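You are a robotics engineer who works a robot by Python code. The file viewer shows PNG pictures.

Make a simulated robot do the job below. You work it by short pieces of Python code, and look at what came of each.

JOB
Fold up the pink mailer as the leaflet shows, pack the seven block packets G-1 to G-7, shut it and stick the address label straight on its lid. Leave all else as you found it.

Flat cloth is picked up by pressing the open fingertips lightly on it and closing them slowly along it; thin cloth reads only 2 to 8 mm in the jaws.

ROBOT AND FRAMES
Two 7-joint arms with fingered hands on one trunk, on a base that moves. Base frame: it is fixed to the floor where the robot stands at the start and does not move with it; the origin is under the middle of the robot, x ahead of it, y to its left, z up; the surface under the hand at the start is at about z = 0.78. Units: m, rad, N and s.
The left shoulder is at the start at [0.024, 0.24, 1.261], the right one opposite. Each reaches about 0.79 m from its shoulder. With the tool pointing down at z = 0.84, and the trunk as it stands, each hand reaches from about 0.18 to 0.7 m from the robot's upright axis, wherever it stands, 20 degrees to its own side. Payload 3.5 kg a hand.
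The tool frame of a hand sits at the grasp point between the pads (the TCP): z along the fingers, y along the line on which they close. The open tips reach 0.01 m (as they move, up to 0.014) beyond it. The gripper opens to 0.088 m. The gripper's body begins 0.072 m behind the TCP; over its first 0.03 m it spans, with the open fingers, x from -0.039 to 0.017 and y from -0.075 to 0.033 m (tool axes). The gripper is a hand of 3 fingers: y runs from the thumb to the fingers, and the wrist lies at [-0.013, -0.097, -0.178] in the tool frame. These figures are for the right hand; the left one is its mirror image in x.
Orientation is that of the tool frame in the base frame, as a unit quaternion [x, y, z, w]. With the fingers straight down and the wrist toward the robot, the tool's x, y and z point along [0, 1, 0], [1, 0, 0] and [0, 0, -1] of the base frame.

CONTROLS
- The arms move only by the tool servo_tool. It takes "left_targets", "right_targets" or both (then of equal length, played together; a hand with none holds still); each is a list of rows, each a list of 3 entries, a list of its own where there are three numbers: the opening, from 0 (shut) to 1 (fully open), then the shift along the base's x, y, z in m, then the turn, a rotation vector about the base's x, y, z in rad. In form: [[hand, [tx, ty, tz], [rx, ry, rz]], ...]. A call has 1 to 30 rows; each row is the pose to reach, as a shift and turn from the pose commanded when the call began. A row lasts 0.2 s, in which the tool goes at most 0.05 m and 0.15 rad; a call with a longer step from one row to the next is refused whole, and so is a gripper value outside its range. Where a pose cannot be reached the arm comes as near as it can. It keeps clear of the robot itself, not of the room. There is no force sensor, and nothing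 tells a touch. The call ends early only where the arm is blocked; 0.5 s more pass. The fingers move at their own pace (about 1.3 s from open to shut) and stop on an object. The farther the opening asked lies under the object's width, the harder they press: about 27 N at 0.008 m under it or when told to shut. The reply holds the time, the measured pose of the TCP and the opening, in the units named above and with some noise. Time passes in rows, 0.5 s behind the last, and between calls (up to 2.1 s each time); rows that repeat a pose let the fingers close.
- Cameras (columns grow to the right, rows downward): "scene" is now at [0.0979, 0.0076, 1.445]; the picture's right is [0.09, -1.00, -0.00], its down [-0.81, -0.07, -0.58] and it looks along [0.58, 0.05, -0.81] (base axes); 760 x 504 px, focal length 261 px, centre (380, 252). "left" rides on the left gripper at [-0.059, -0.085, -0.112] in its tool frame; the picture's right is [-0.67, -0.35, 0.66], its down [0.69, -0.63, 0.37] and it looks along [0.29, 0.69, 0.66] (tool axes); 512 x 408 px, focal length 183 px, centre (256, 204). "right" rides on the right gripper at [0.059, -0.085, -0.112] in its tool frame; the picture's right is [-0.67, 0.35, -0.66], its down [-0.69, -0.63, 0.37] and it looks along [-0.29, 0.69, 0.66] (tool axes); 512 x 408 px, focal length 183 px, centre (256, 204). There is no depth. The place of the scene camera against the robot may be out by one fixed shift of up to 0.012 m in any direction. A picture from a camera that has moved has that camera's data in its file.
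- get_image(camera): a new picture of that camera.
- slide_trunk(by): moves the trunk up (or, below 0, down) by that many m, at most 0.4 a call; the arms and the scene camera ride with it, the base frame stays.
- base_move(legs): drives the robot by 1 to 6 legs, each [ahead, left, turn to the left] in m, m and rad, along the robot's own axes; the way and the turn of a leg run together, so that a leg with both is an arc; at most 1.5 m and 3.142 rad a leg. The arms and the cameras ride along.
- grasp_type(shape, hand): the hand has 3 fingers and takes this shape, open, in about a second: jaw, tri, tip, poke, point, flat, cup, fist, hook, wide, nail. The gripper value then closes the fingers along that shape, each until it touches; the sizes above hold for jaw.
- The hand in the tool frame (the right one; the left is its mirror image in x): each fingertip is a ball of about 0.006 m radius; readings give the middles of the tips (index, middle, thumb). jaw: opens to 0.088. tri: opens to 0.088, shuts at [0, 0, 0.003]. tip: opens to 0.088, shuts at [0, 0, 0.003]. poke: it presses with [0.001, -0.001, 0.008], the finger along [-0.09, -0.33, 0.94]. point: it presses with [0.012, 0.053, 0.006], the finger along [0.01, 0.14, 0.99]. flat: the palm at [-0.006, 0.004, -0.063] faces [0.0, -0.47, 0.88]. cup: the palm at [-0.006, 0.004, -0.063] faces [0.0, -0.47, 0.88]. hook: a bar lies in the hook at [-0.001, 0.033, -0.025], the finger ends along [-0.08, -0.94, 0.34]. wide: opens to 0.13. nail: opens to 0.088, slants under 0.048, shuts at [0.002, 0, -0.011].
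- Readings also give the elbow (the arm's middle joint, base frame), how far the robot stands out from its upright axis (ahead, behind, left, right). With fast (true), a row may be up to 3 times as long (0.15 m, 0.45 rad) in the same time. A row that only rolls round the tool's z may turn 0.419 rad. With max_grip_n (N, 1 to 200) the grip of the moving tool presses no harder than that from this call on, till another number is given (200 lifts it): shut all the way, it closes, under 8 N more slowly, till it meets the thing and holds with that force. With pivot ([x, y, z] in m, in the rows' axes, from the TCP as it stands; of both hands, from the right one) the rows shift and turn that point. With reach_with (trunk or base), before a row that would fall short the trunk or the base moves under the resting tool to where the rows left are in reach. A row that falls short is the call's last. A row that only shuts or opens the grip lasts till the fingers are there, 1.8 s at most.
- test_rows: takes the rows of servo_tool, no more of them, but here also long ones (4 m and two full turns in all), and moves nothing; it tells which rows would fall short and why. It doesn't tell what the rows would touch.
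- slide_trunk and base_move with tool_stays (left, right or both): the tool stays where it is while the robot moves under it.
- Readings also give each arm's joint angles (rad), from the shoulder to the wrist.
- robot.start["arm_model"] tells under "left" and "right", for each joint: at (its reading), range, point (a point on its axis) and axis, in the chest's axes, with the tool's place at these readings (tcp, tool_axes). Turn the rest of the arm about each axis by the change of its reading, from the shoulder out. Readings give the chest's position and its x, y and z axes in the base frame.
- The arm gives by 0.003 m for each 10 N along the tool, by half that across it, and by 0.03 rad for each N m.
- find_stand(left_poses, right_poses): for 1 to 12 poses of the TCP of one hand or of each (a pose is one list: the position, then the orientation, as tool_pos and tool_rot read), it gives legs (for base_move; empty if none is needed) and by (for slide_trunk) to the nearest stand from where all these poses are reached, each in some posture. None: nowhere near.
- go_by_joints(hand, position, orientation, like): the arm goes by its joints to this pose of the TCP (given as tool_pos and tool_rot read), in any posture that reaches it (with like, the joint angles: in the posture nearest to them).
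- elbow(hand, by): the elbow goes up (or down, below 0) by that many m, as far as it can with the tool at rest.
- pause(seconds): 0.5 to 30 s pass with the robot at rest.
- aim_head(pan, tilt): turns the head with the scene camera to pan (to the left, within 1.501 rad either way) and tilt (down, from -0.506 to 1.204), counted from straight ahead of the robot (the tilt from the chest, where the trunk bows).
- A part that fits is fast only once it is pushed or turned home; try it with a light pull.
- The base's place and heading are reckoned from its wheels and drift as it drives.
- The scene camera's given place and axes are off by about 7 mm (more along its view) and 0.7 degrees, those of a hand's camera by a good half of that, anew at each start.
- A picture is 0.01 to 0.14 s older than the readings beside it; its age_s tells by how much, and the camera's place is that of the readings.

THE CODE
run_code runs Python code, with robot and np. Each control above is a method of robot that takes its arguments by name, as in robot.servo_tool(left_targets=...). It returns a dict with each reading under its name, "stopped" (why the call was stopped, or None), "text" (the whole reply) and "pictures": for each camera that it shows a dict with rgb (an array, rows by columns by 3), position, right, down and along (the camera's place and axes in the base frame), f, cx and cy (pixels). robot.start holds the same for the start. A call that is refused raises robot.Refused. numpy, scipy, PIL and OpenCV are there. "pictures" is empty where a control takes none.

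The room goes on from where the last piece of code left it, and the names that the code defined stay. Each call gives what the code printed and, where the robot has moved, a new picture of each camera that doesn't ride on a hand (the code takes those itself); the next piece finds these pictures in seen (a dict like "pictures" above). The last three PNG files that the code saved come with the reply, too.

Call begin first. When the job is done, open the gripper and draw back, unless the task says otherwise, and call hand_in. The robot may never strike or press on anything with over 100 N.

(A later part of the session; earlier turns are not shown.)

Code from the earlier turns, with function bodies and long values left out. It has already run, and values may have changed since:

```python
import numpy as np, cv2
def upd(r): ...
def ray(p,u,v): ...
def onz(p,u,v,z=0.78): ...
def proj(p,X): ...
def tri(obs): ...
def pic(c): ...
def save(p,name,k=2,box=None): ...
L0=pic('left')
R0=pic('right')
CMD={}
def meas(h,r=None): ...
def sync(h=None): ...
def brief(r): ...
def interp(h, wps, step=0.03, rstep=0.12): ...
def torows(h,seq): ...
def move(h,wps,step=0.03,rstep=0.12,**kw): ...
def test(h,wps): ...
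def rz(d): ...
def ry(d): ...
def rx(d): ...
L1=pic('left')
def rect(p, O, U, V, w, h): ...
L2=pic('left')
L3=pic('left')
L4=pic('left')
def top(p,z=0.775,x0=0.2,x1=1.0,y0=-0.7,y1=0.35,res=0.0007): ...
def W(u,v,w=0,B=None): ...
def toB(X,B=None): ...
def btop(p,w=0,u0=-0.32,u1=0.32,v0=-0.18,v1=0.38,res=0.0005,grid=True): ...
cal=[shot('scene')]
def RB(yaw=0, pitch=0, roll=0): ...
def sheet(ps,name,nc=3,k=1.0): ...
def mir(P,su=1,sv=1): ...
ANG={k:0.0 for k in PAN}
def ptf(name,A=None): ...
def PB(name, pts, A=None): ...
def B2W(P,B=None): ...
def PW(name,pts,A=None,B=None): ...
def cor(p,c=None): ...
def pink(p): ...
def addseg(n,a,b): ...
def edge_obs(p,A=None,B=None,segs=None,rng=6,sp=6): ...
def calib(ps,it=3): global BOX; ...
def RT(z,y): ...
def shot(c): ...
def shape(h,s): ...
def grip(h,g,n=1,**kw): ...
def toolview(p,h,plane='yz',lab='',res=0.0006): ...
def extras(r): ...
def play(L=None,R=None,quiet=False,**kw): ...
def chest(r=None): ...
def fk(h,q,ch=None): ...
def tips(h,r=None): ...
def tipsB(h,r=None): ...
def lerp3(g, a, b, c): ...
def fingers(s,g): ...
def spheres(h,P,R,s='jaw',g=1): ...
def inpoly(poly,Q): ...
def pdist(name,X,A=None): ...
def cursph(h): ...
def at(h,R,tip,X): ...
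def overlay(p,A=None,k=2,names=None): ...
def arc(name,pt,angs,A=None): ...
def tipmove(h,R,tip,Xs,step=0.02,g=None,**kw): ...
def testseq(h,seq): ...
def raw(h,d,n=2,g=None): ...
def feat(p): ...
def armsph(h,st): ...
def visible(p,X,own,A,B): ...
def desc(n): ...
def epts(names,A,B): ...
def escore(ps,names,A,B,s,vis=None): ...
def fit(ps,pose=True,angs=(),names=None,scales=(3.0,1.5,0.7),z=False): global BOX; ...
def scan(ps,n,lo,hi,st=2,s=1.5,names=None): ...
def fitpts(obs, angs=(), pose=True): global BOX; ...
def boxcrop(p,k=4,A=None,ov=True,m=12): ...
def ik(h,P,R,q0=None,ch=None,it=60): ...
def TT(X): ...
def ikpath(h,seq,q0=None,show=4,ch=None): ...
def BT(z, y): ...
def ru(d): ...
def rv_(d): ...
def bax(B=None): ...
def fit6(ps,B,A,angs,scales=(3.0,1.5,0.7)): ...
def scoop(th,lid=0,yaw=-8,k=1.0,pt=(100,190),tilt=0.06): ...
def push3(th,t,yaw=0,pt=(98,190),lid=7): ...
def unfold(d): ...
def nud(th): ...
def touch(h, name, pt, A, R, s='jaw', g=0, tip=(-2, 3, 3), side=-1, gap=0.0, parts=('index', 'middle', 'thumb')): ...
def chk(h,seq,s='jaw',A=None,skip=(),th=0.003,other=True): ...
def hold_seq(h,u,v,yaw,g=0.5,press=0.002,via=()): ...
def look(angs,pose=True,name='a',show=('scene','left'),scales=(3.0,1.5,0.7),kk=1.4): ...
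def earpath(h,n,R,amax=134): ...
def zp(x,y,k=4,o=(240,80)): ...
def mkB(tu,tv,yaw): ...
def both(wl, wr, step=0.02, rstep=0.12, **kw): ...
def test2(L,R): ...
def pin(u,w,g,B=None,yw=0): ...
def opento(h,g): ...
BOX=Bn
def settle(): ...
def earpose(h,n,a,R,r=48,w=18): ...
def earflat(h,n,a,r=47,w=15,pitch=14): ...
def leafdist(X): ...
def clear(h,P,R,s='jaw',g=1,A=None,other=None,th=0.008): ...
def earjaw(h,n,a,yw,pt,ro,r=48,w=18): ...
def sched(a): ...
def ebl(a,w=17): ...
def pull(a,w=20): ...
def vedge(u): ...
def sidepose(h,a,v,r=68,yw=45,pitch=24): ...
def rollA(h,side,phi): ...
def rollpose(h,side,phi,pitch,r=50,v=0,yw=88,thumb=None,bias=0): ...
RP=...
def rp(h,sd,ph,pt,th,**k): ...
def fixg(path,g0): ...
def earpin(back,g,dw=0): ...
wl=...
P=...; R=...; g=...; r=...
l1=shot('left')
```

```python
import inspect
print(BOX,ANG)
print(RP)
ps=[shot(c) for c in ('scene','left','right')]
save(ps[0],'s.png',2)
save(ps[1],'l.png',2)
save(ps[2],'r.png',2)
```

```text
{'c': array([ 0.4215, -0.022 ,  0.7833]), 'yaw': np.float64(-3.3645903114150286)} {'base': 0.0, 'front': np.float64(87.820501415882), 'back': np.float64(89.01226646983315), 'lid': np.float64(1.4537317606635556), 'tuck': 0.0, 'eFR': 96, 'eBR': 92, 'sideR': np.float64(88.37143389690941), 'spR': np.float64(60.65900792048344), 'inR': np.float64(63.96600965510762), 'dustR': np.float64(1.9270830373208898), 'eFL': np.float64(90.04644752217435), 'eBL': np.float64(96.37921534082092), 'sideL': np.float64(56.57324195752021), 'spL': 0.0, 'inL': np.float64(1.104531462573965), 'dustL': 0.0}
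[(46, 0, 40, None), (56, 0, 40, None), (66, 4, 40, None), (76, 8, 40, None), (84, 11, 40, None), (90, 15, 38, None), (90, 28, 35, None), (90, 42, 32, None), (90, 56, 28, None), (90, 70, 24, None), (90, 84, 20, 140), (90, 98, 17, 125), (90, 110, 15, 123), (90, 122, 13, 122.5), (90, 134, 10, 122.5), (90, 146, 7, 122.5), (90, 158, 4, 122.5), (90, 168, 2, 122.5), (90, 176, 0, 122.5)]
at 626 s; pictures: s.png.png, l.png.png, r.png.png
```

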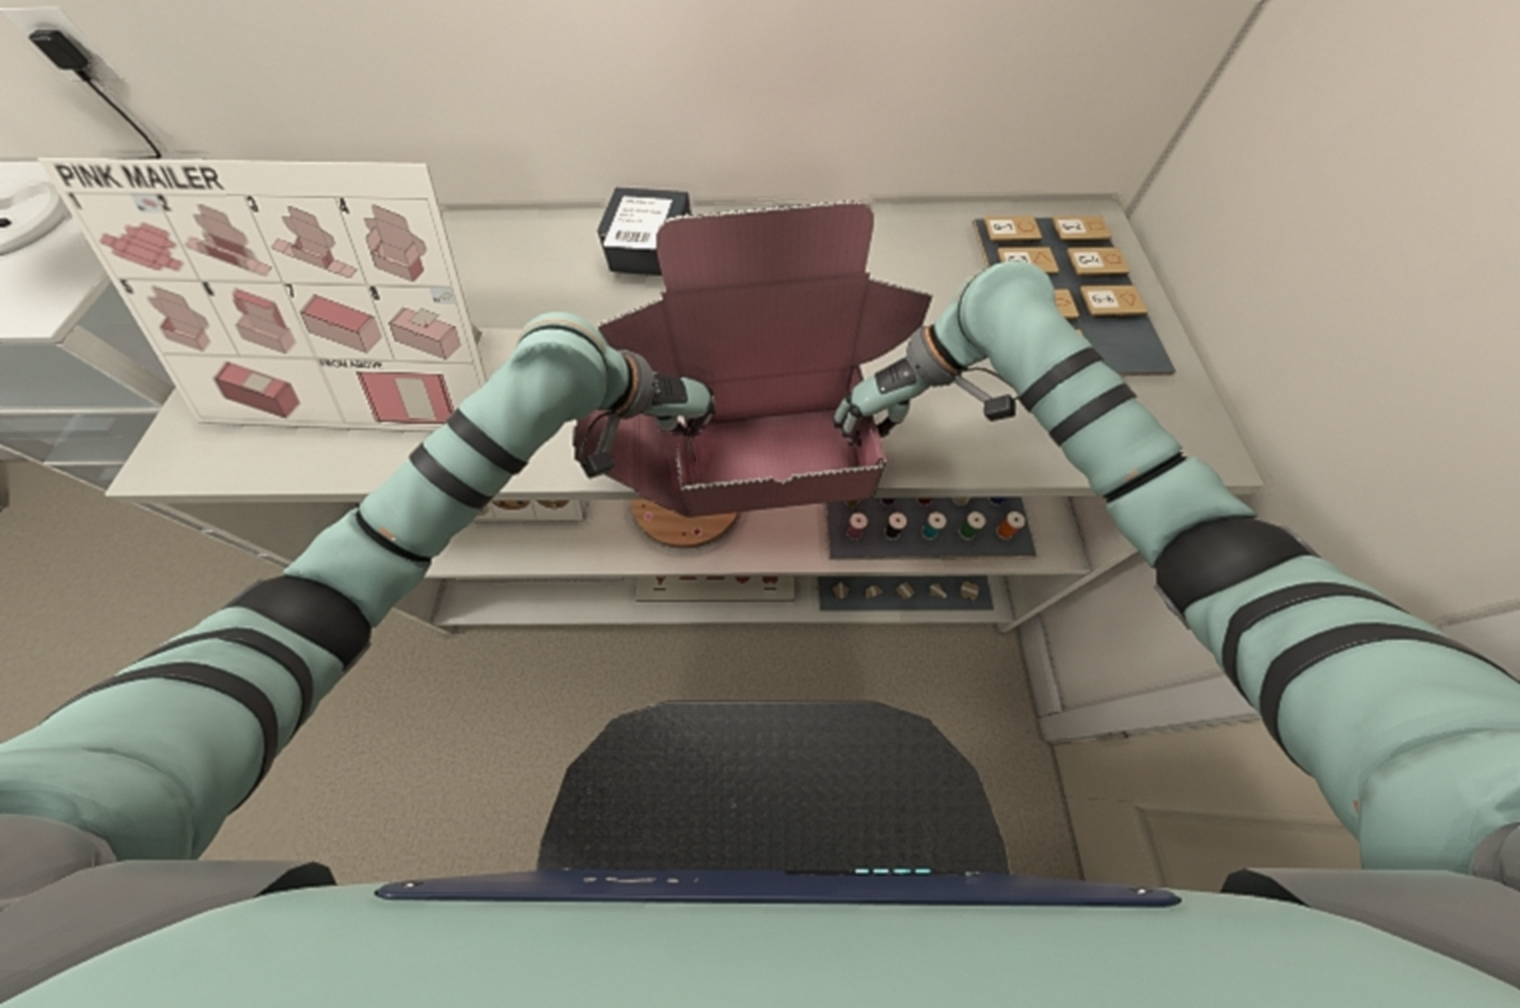

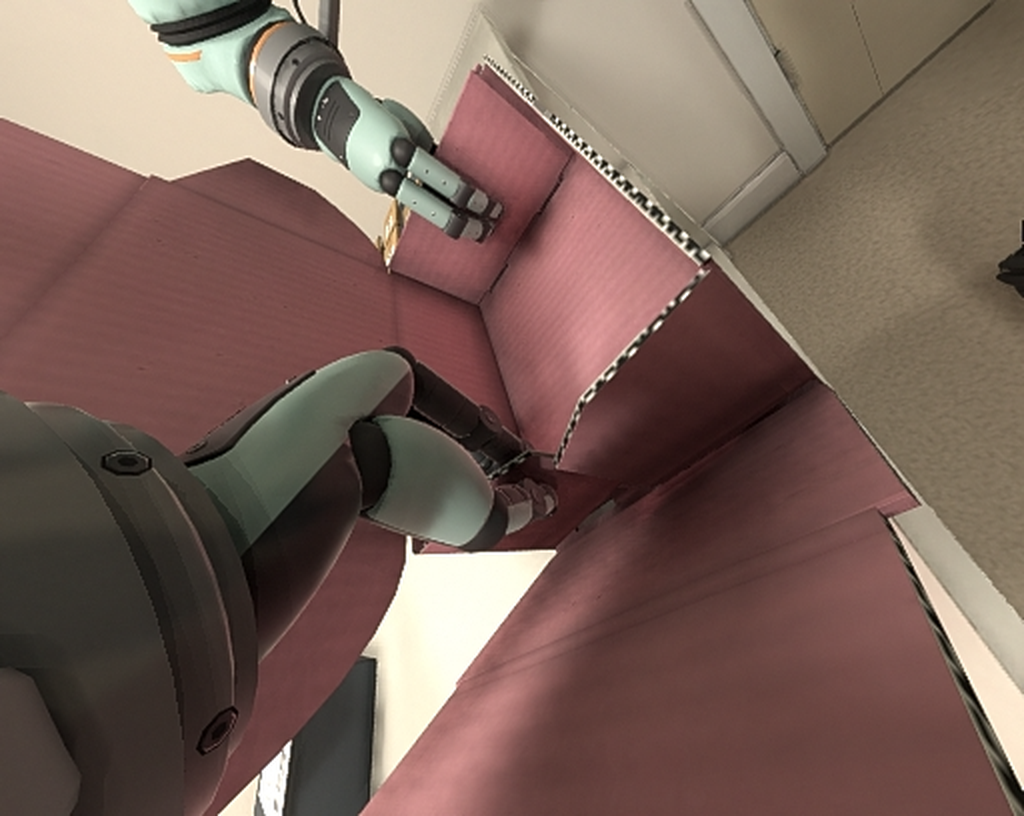

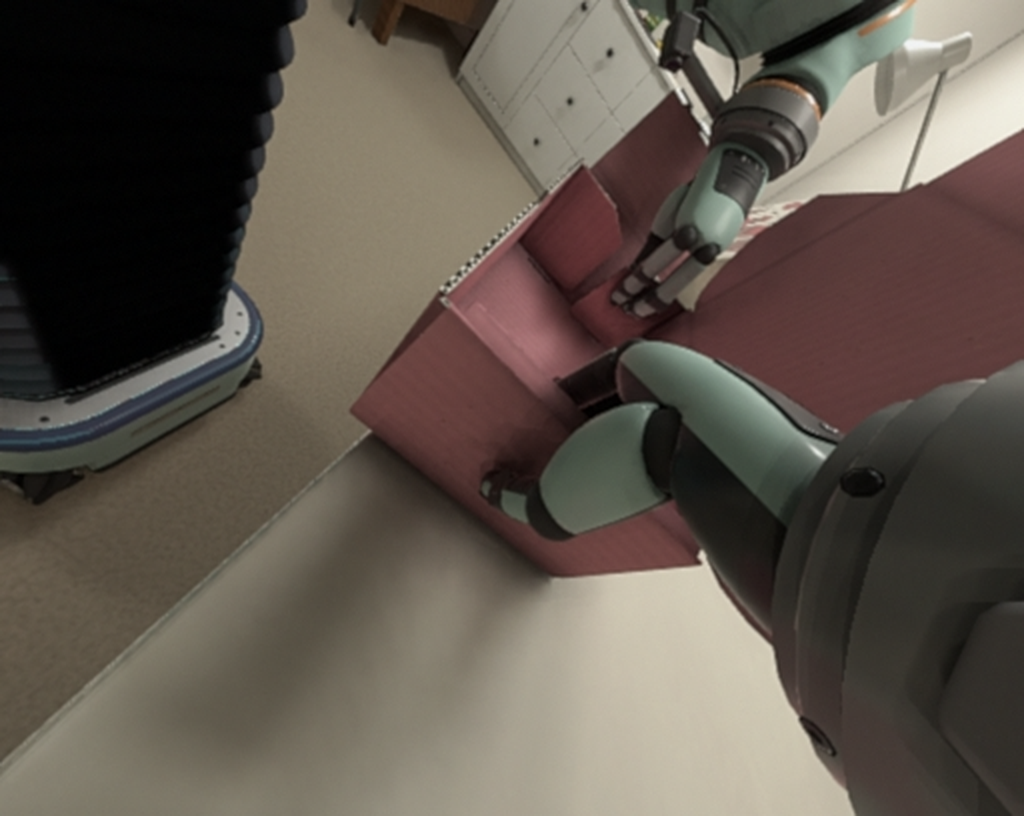

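```python
print(toB(CMD['right'][0]), CMD['right'][2], tipsB('right'))
p0=shot('left')
P=W(0.111,-0.007,0.035)
r=move('right',[(P,RB(88),0.09,3),(P,RB(88),0.03,4)],max_grip_n=200)
print(tipsB('right'), r['right_grip_width'])
p1=shot('left')
def cr(p,b,k): 
    return cv2.resize(p['rgb'][b[1]:b[3],b[0]:b[2]],None,fx=k,fy=k,interpolation=cv2.INTER_CUBIC)
sheet([cr(p0,(185,20,315,170),6),cr(p1,(185,20,315,170),6)],'a',2)
```

```text
[ 0.109  -0.0074  0.0351] 0.14708858158028654 [[ 97.6 -12.7  35.6]
 [ 98.4   0.9  35.6]
 [115.1  -9.7  37.7]]
t=627.4 stop=None
  l pos=[0.4521 0.0798 0.8298] err(mm)=[ 0.  -0.6  0.9] rerr=[-0.007 -0.003 -0.004] w=0.0
  r pos=[ 0.4086 -0.134   0.8192] err(mm)=[ 0.6 -1.6  0.9] rerr=[-0.    -0.002  0.004] w=0.0105
[[102.1  -7.3  33.4]
 [102.2   2.6  33.2]
 [117.8  -7.2  35.8]] 0.0105
at 627 s; pictures: scene, a.png
```

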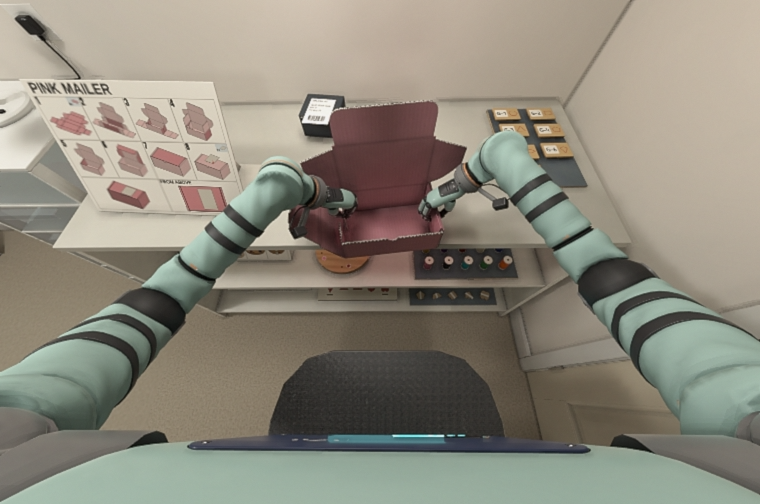

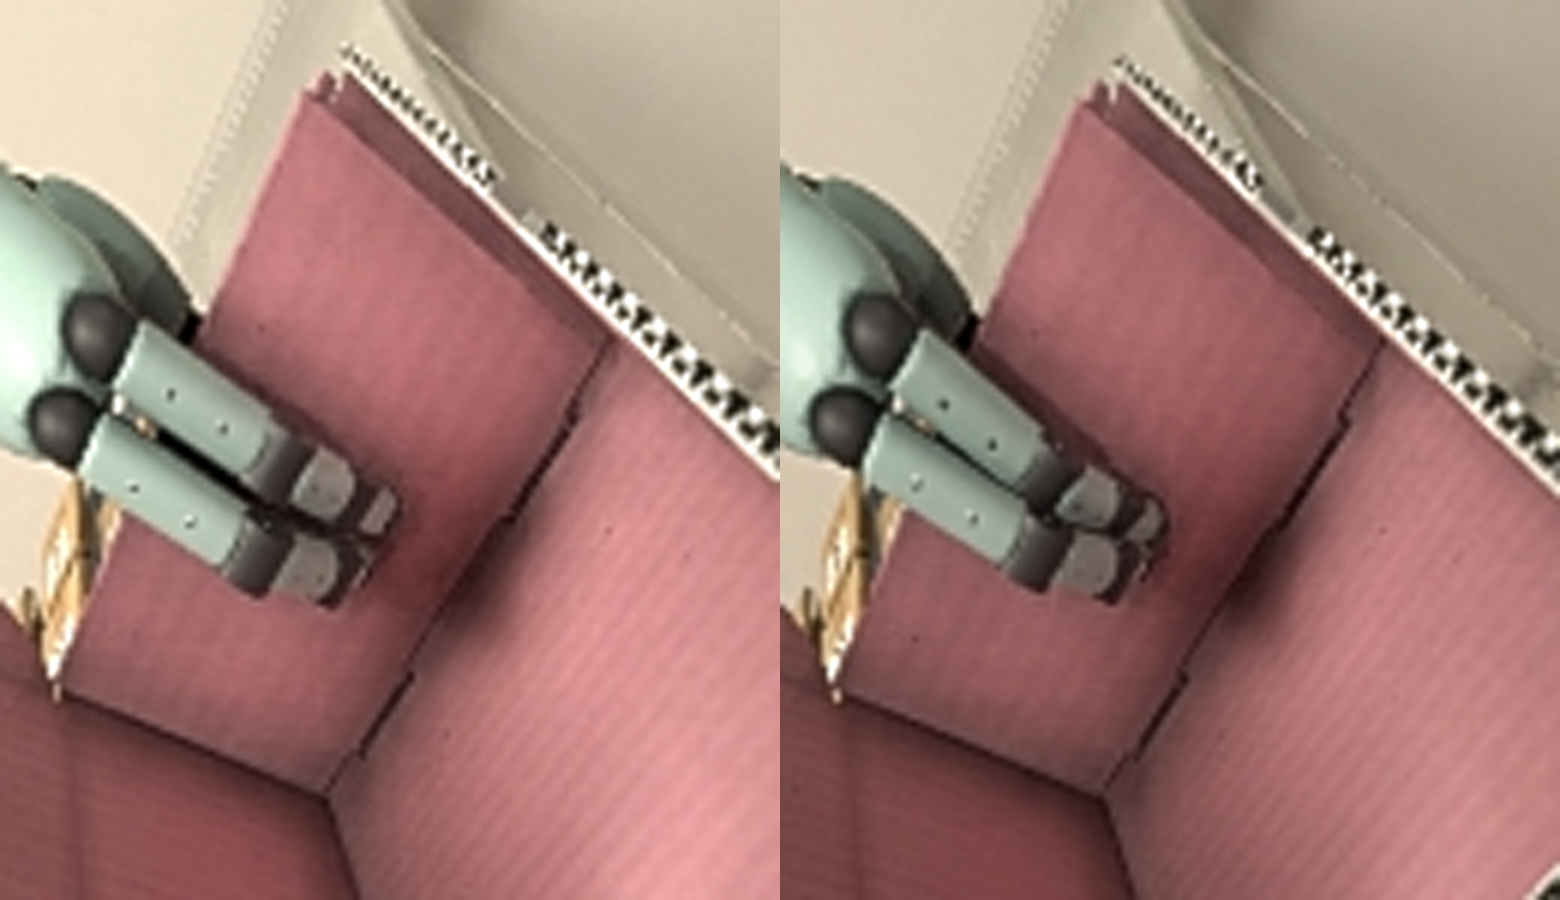

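```python
r=move('right',[(P,RB(88),0.2,2),(P,RB(88),0.45,3)])
print(tipsB('right'), r['right_grip_width'])
p2=shot('left')
sheet([cr(p1,(185,20,315,170),6),cr(p2,(185,20,315,170),6)],'a',2)
```

```text
t=629.7 stop=None
  l pos=[0.4522 0.0797 0.8299] err(mm)=[ 0.1 -0.7  1. ] rerr=[-0.007 -0.001 -0.004] w=0.0
  r pos=[ 0.409  -0.1341  0.8189] err(mm)=[ 1.  -1.7  0.6] rerr=[0.    0.    0.002] w=0.0397
[[ 87.  -10.2  32.3]
 [ 86.4   3.3  32. ]
 [138.6  -6.5  33.9]] 0.0397
at 630 s; pictures: scene, a.png
```

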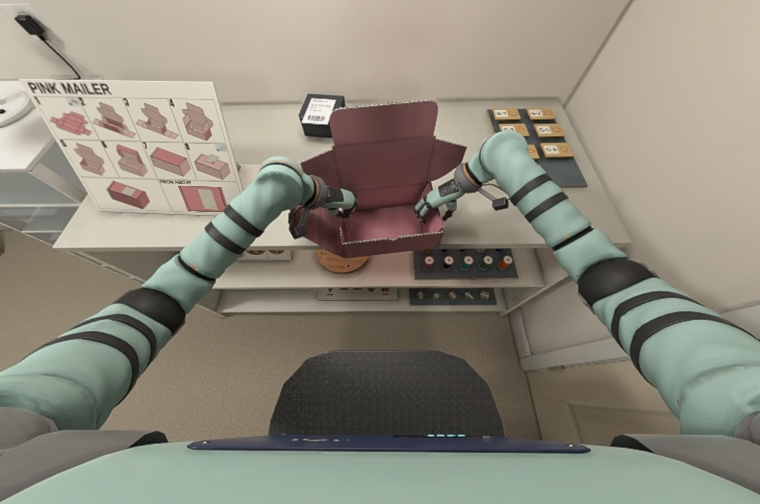

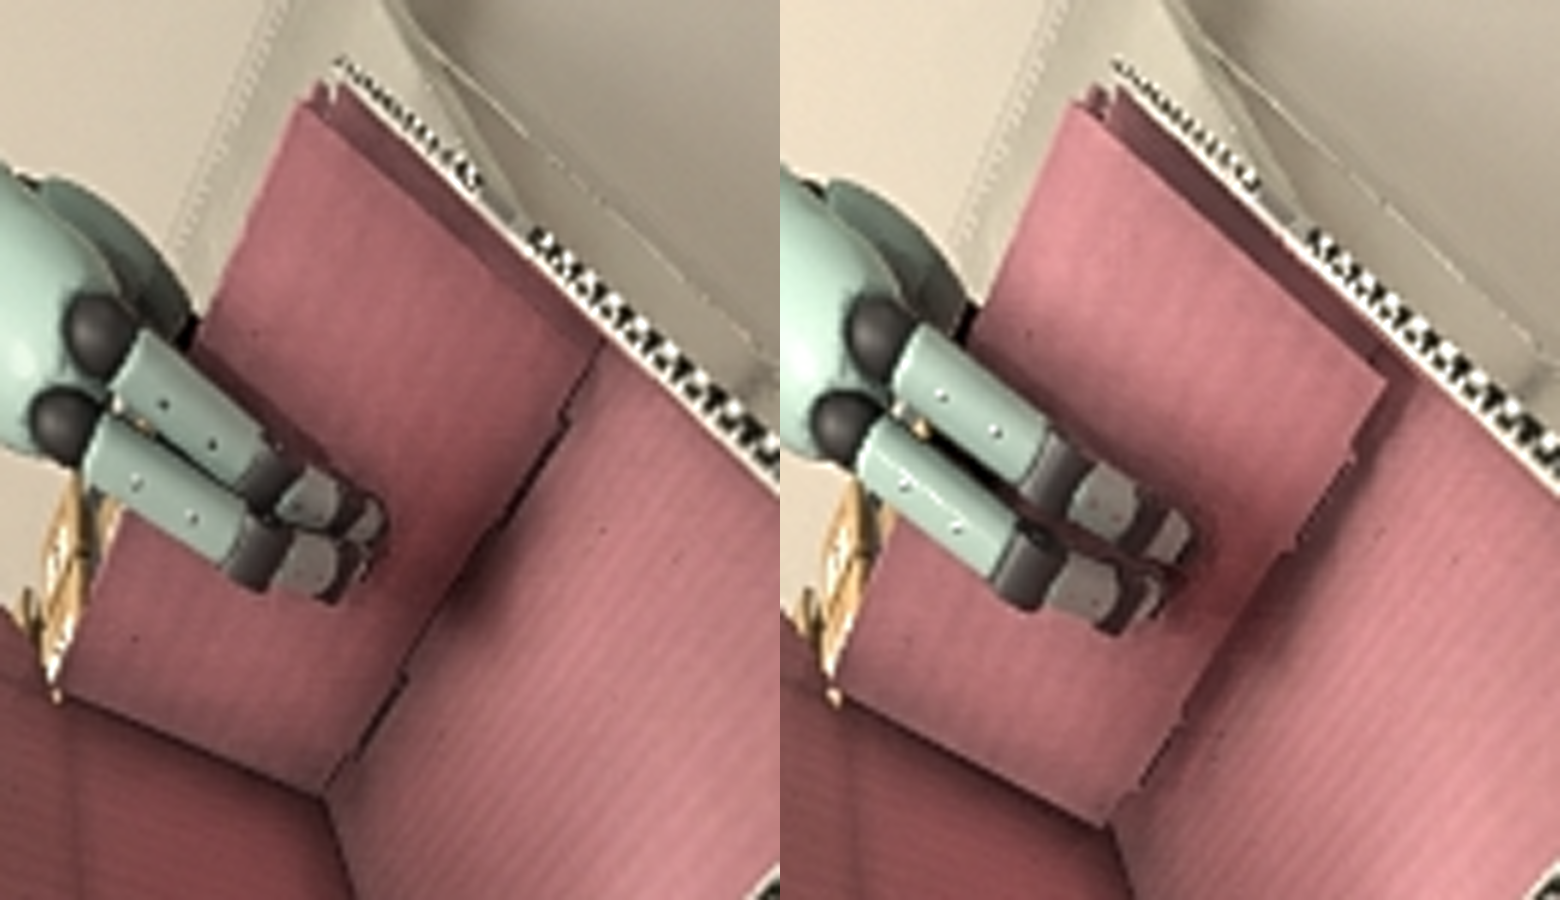

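```python
P=W(0.111,-0.004,0.030)
r=move('right',[(P,RB(88),0.45,1),(P,RB(88),0.25,2),(P,RB(88),0.12,2),(P,RB(88),0.02,4)],max_grip_n=200)
print(tipsB('right'), r['right_grip_width'])
p1=shot('left'); q1=shot('right')
P2=W(0.111,-0.004,0.024)
r=move('right',[(P2,RB(88),0.02,4)],max_grip_n=200)
print(tipsB('right'), r['right_grip_width'])
p2=shot('left'); q2=shot('right')
sheet([cr(p1,(185,20,315,170),6),cr(p2,(185,20,315,170),6)],'a',2)
sheet([cr(q1,(160,120,370,300),4),cr(q2,(160,120,370,300),4)],'b',2)
```

```text
t=632.6 stop=None
  l pos=[0.4522 0.0797 0.8298] err(mm)=[ 0.1 -0.7  0.9] rerr=[-0.007 -0.001 -0.004] w=0.0
  r pos=[ 0.4114 -0.1339  0.8137] err(mm)=[ 0.4 -1.3  0.4] rerr=[0.    0.    0.002] w=0.0118
[[ 99.5  -8.7  28. ]
 [ 99.    3.7  27.8]
 [116.   -5.3  30.5]] 0.0118
t=633.6 stop=None
  l pos=[0.4521 0.0798 0.8299] err(mm)=[ 0.  -0.6  1. ] rerr=[-0.007 -0.003 -0.004] w=0.0
  r pos=[ 0.4126 -0.1341  0.8125] err(mm)=[ 1.6 -1.5  5.2] rerr=[ 0.004 -0.004  0.002] w=0.0119
[[100.6  -7.4  26.2]
 [ 99.1   5.   26.7]
 [116.2  -4.1  29.3]] 0.0119
at 634 s; pictures: scene, a.png, b.png
```

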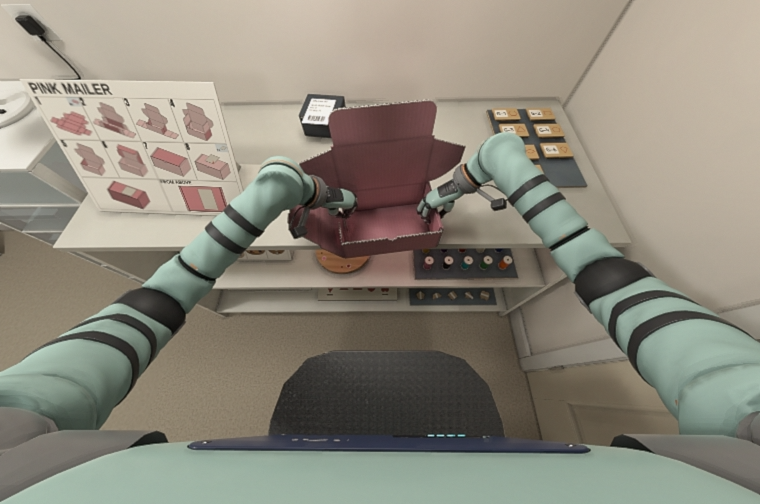

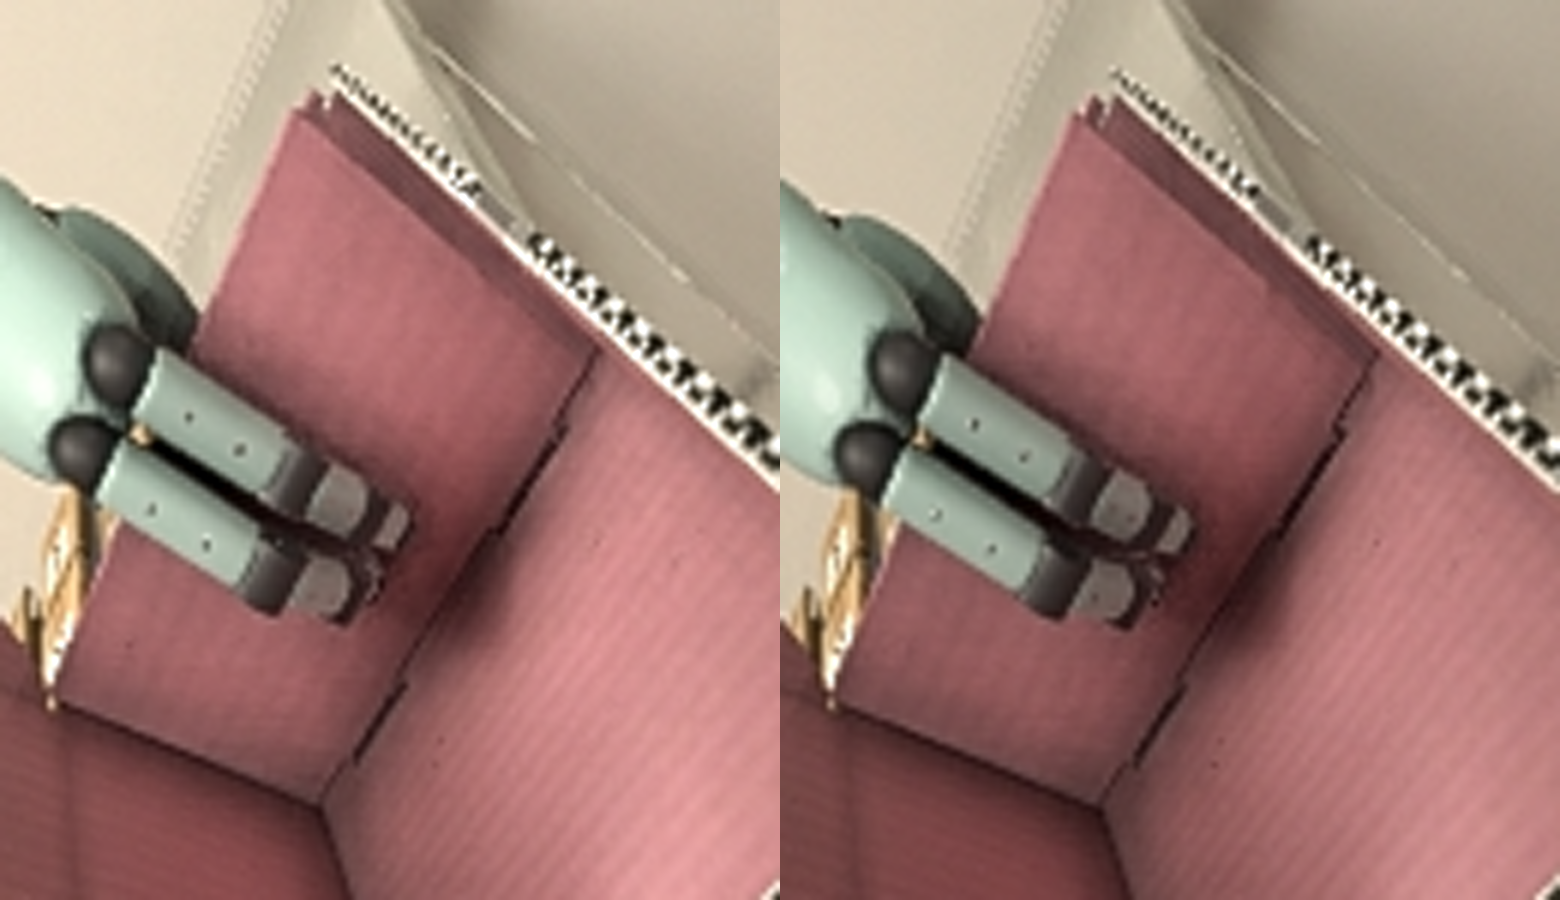

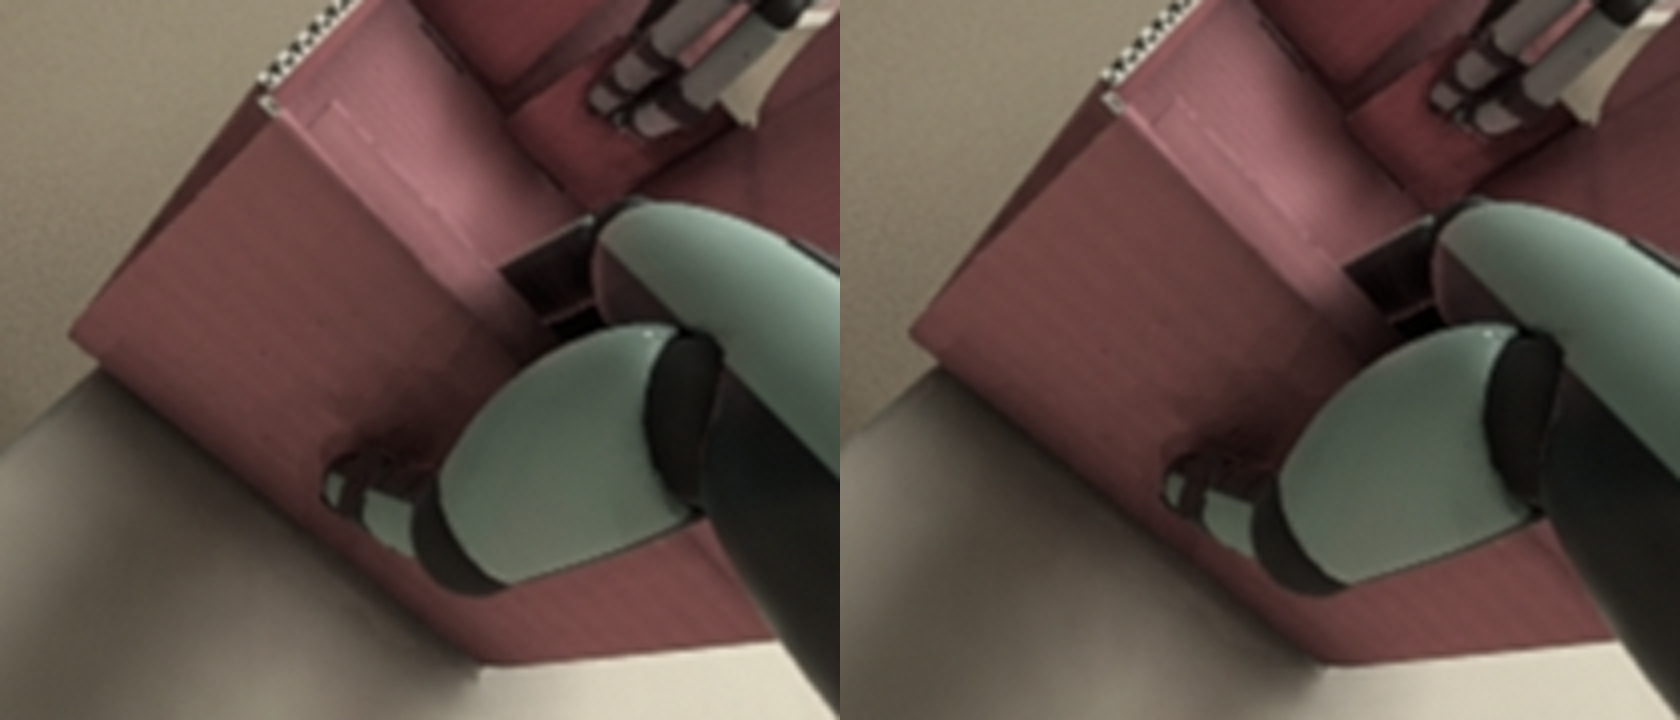

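```python
P3=W(0.111,-0.004,0.028)
r=move('right',[(P3,RB(88),0.02,1),(P3,RB(88),0.2,2),(P3,RB(88),0.45,3)])
print(tipsB('right'), r['right_grip_width'])
p3=shot('left')
sheet([cr(p2,(185,20,315,170),6),cr(p3,(185,20,315,170),6)],'a',2)
import os
fs=sorted(os.listdir('/workdir/runs/start0')); print(len(fs)); print(fs[:400])
```

```text
t=636.0 stop=None
  l pos=[0.4523 0.0798 0.8298] err(mm)=[ 0.2 -0.6  0.9] rerr=[-0.007 -0.001 -0.004] w=0.0
  r pos=[ 0.4115 -0.1335  0.813 ] err(mm)=[ 0.5 -0.9  1.7] rerr=[-0.    -0.002 -0.   ] w=0.0402
[[ 86.5  -8.   25.2]
 [ 84.8   6.4  25.9]
 [139.1  -4.7  26.7]] 0.0402
16
['.link', '.mark', '.new', '.shown', 'a.png', 'b.png', 'c.png', 'l.png.png', 'left.png', 'now.json', 'pics', 'printed.txt', 'r.png.png', 'right.png', 's.png.png', 'scene.png']
at 636 s; pictures: scene, a.png
```

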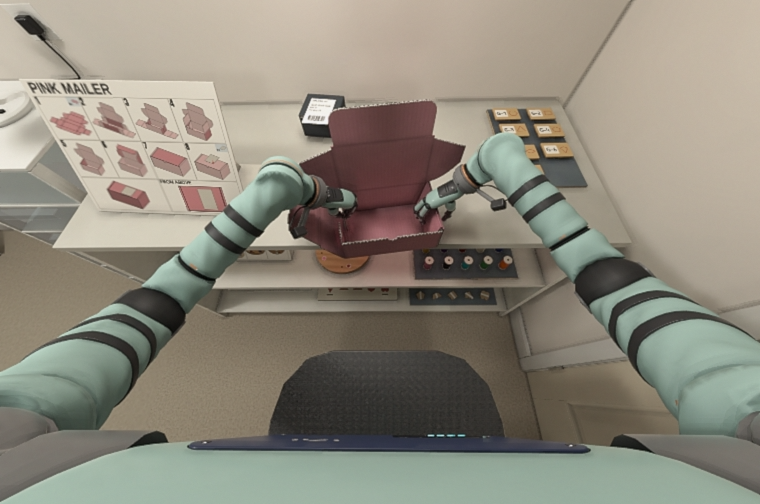

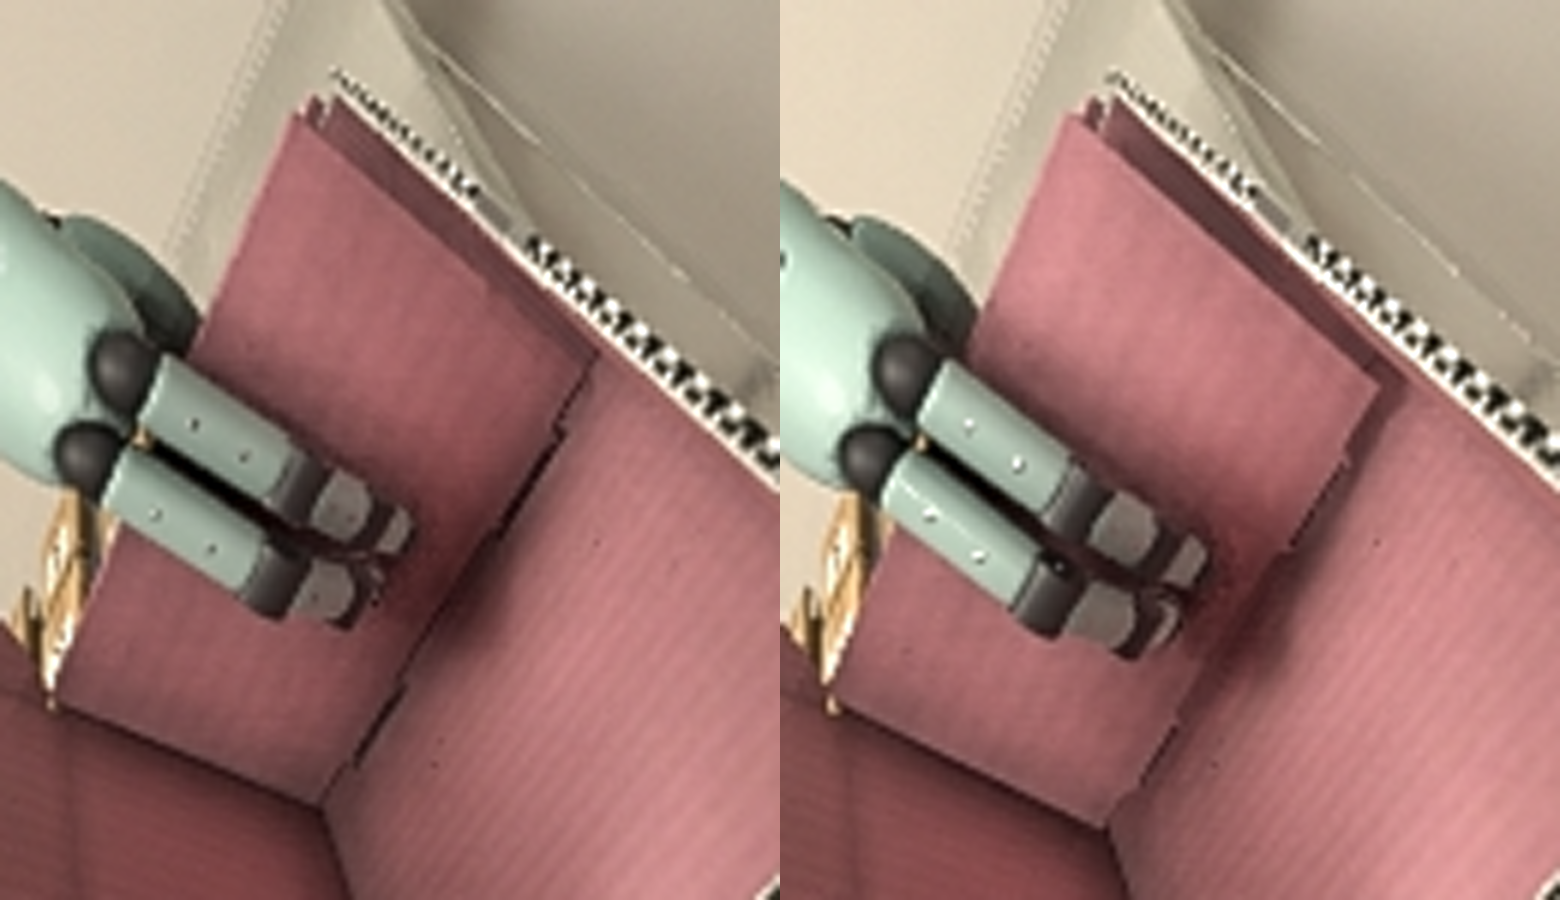

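```python
sheet([L0,R0,L1,L2,L3,L4],'a',3,1.25)
sheet(cal[:12],'b',4,0.62)
```

```text
at 636 s; pictures: a.png, b.png
```

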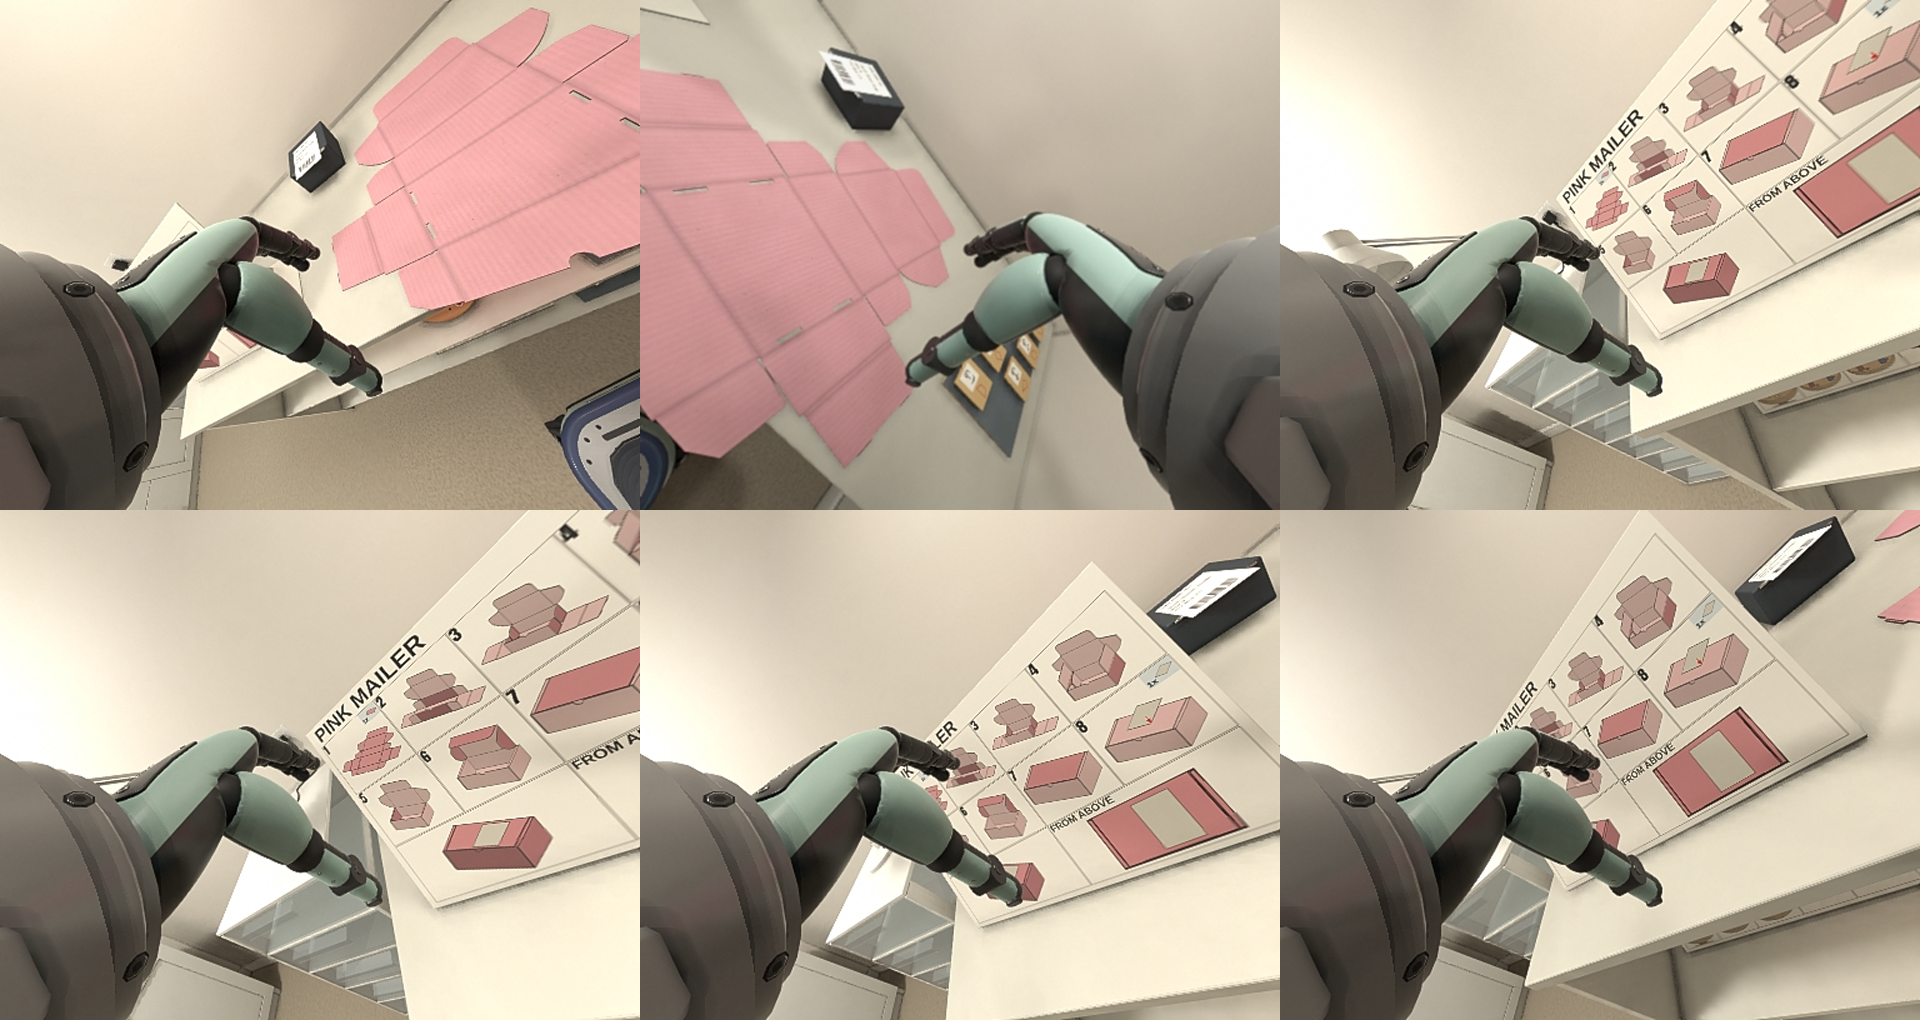

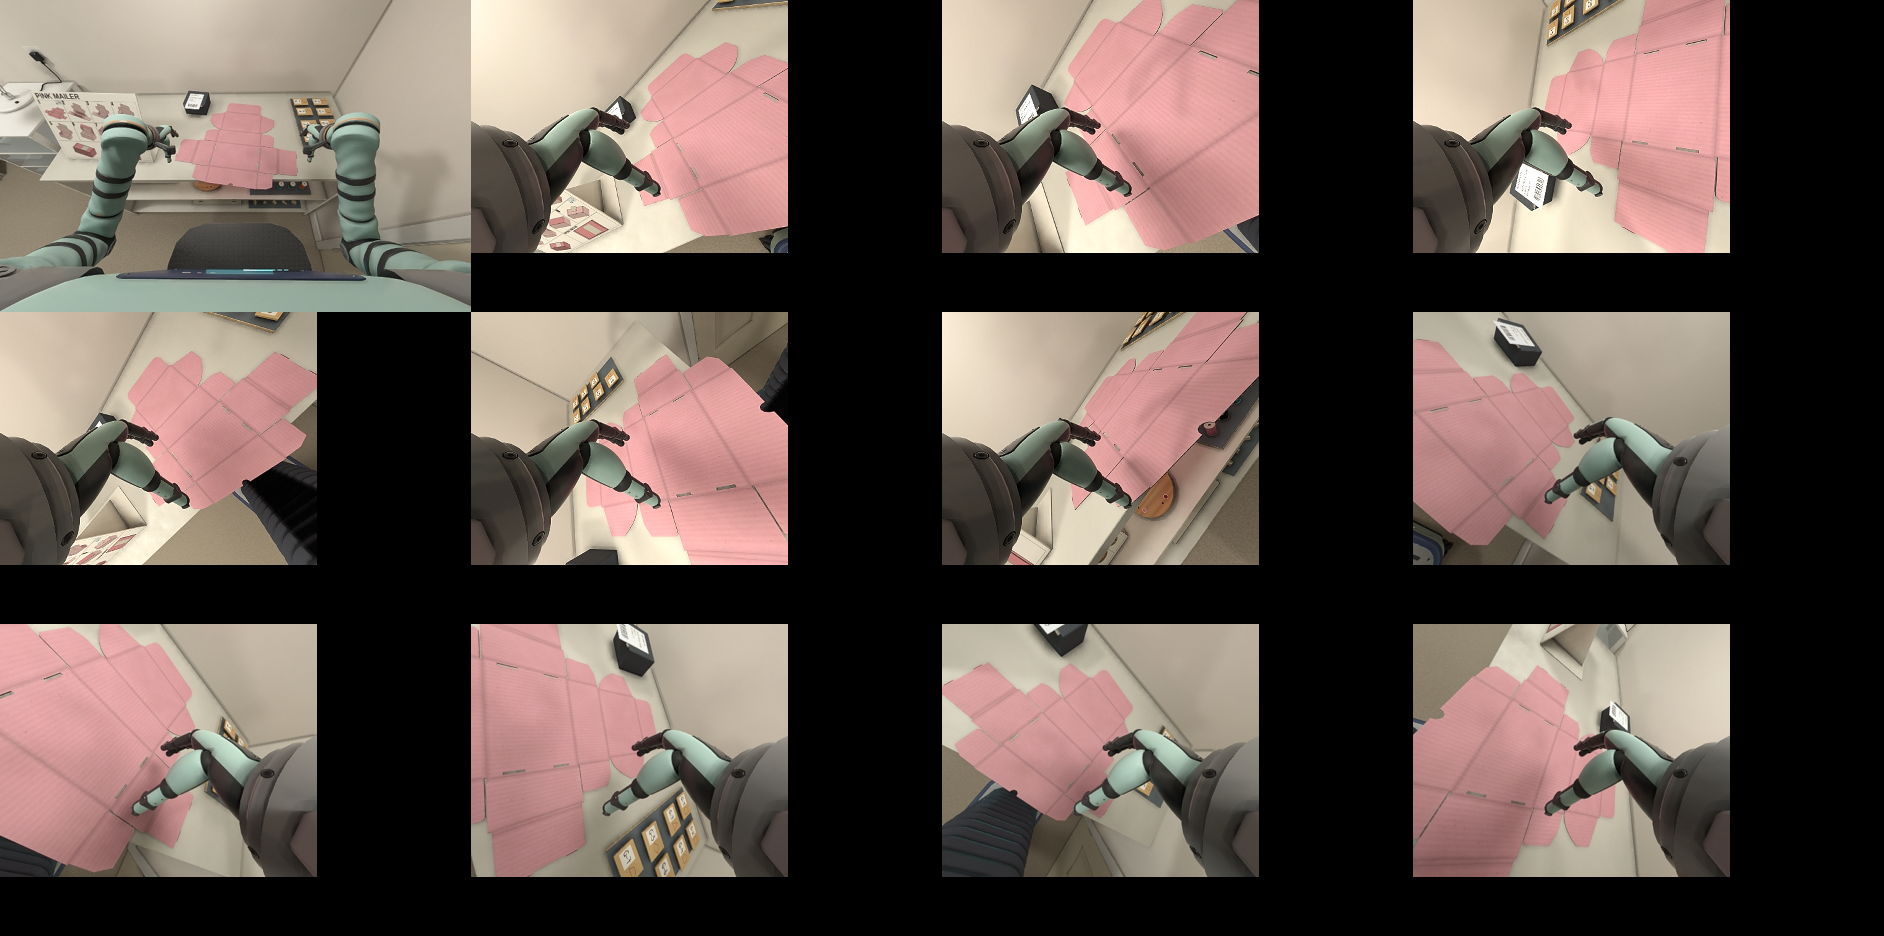

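```python
c3=cal[3]; c9=cal[9]
def Z(p):
    try: return cor(dict(p)) if 'cam' in p and not p.get('cor') else p
    except Exception as e: print(e); return p
print(c3.keys())
sheet([cr(c3,(320,200,512,408),4.5),cr(c9,(0,200,192,408),4.5)],'a',2)
```

```text
dict_keys(['position', 'right', 'down', 'along', 'f', 'cx', 'cy', 'age_s', 'rgb', 'cam'])
at 636 s; pictures: a.png
```

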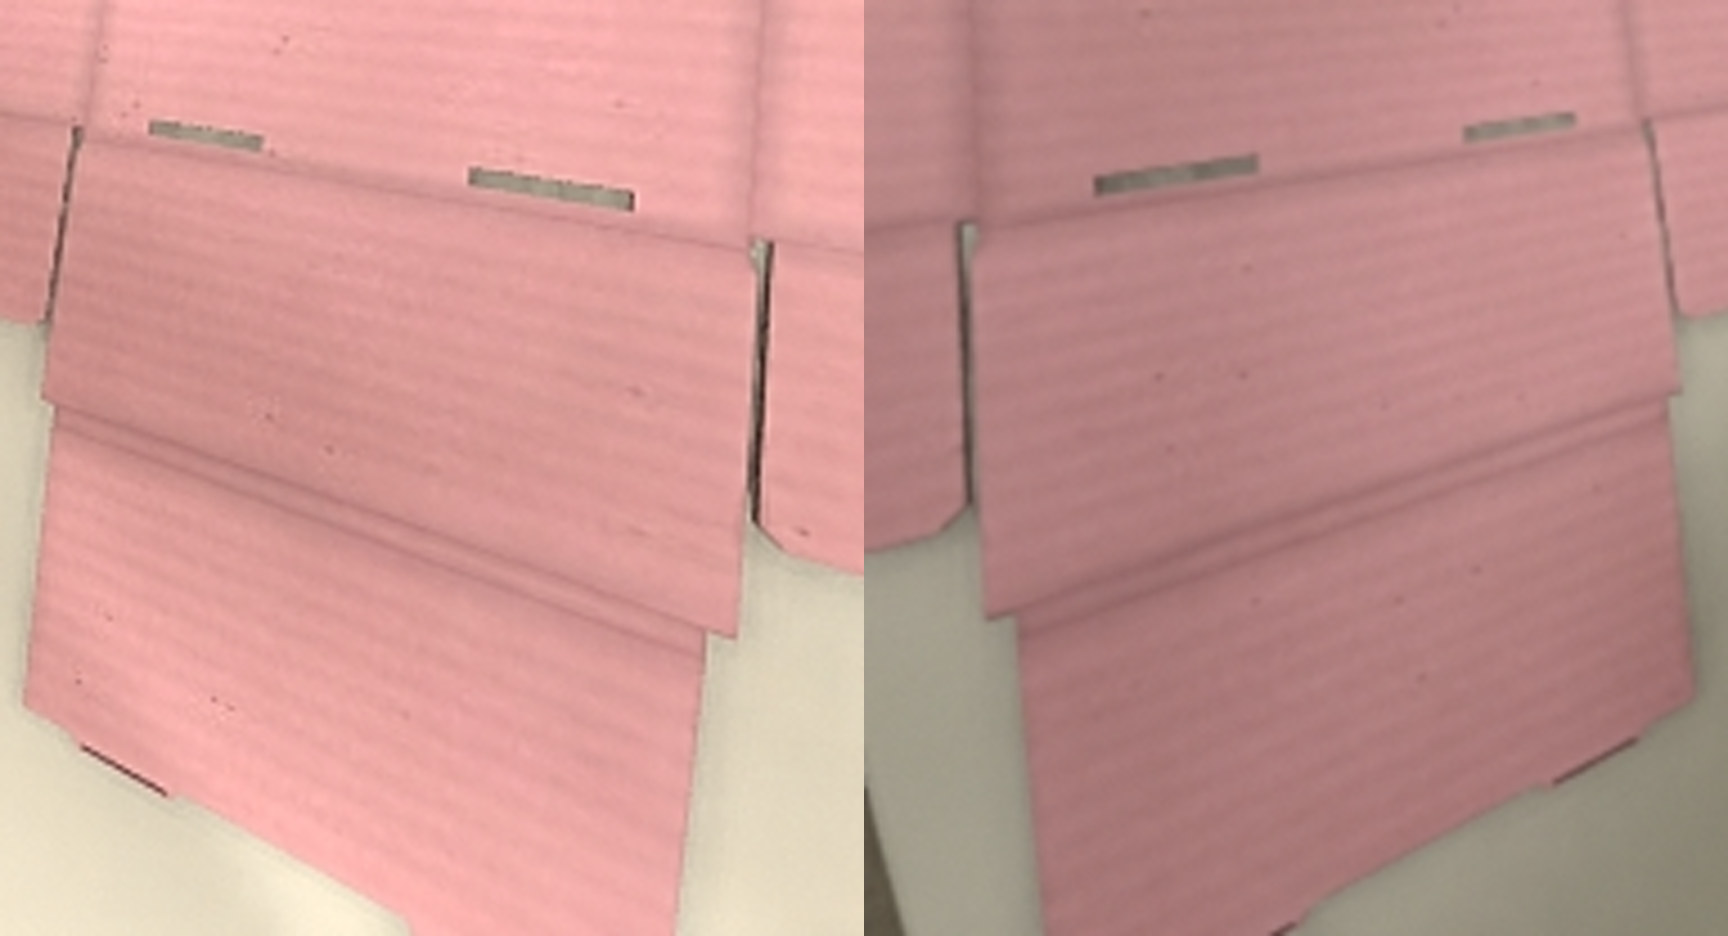

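```python
ANG.update(spR=85,inR=80,eFR=90,eBR=90)
print(toB(CMD['left'][0]), toB(earpin(90.5,0)[0]), toB(earpin(92,0)[0]))
Pl=CMD['left'][0]+(earpin(92.5,0)[0]-earpin(90.5,0)[0])
r=move('left',[(Pl,CMD['left'][1],0,3)],max_grip_n=20,quiet=True)
out=[]
for w in (0.024,0.020,0.017,0.014):
    r=move('right',[(W(0.111,-0.002,w),RB(88),0.25,2)],quiet=True,max_grip_n=200)
    print(w,toB(np.array(r['right_tool_pos'])),r['right_grip_width'],tipsB('right').ravel())
    out.append(shot('left'))
sheet([cr(p,(185,20,315,170),3.7) for p in out],'a',4)
```

```text
[-0.1041  0.0245  0.0456] [-0.1077  0.0225  0.0456] [-0.1077  0.0213  0.0443]
0.024 [ 0.1118 -0.0013  0.0264] 0.0324 [ 88.   -6.   22.8  87.1   8.9  23.1 130.6  -2.9  24.5]
0.02 [ 0.1118 -0.0002  0.0211] 0.017 [ 97.5  -4.3  18.7  96.   10.5  17.7 123.1  -0.4  20.4]
0.017 [ 0.1115 -0.0018  0.0188] 0.0223 [ 94.5  -6.5  15.7  93.5   7.8  15.7 129.9  -2.9  15.5]
0.014 [ 0.1115 -0.0005  0.0162] 0.0217 [ 94.5  -5.2  13.1  94.4  10.1  13.3 129.9  -1.6  12.9]
at 641 s; pictures: scene, a.png
```

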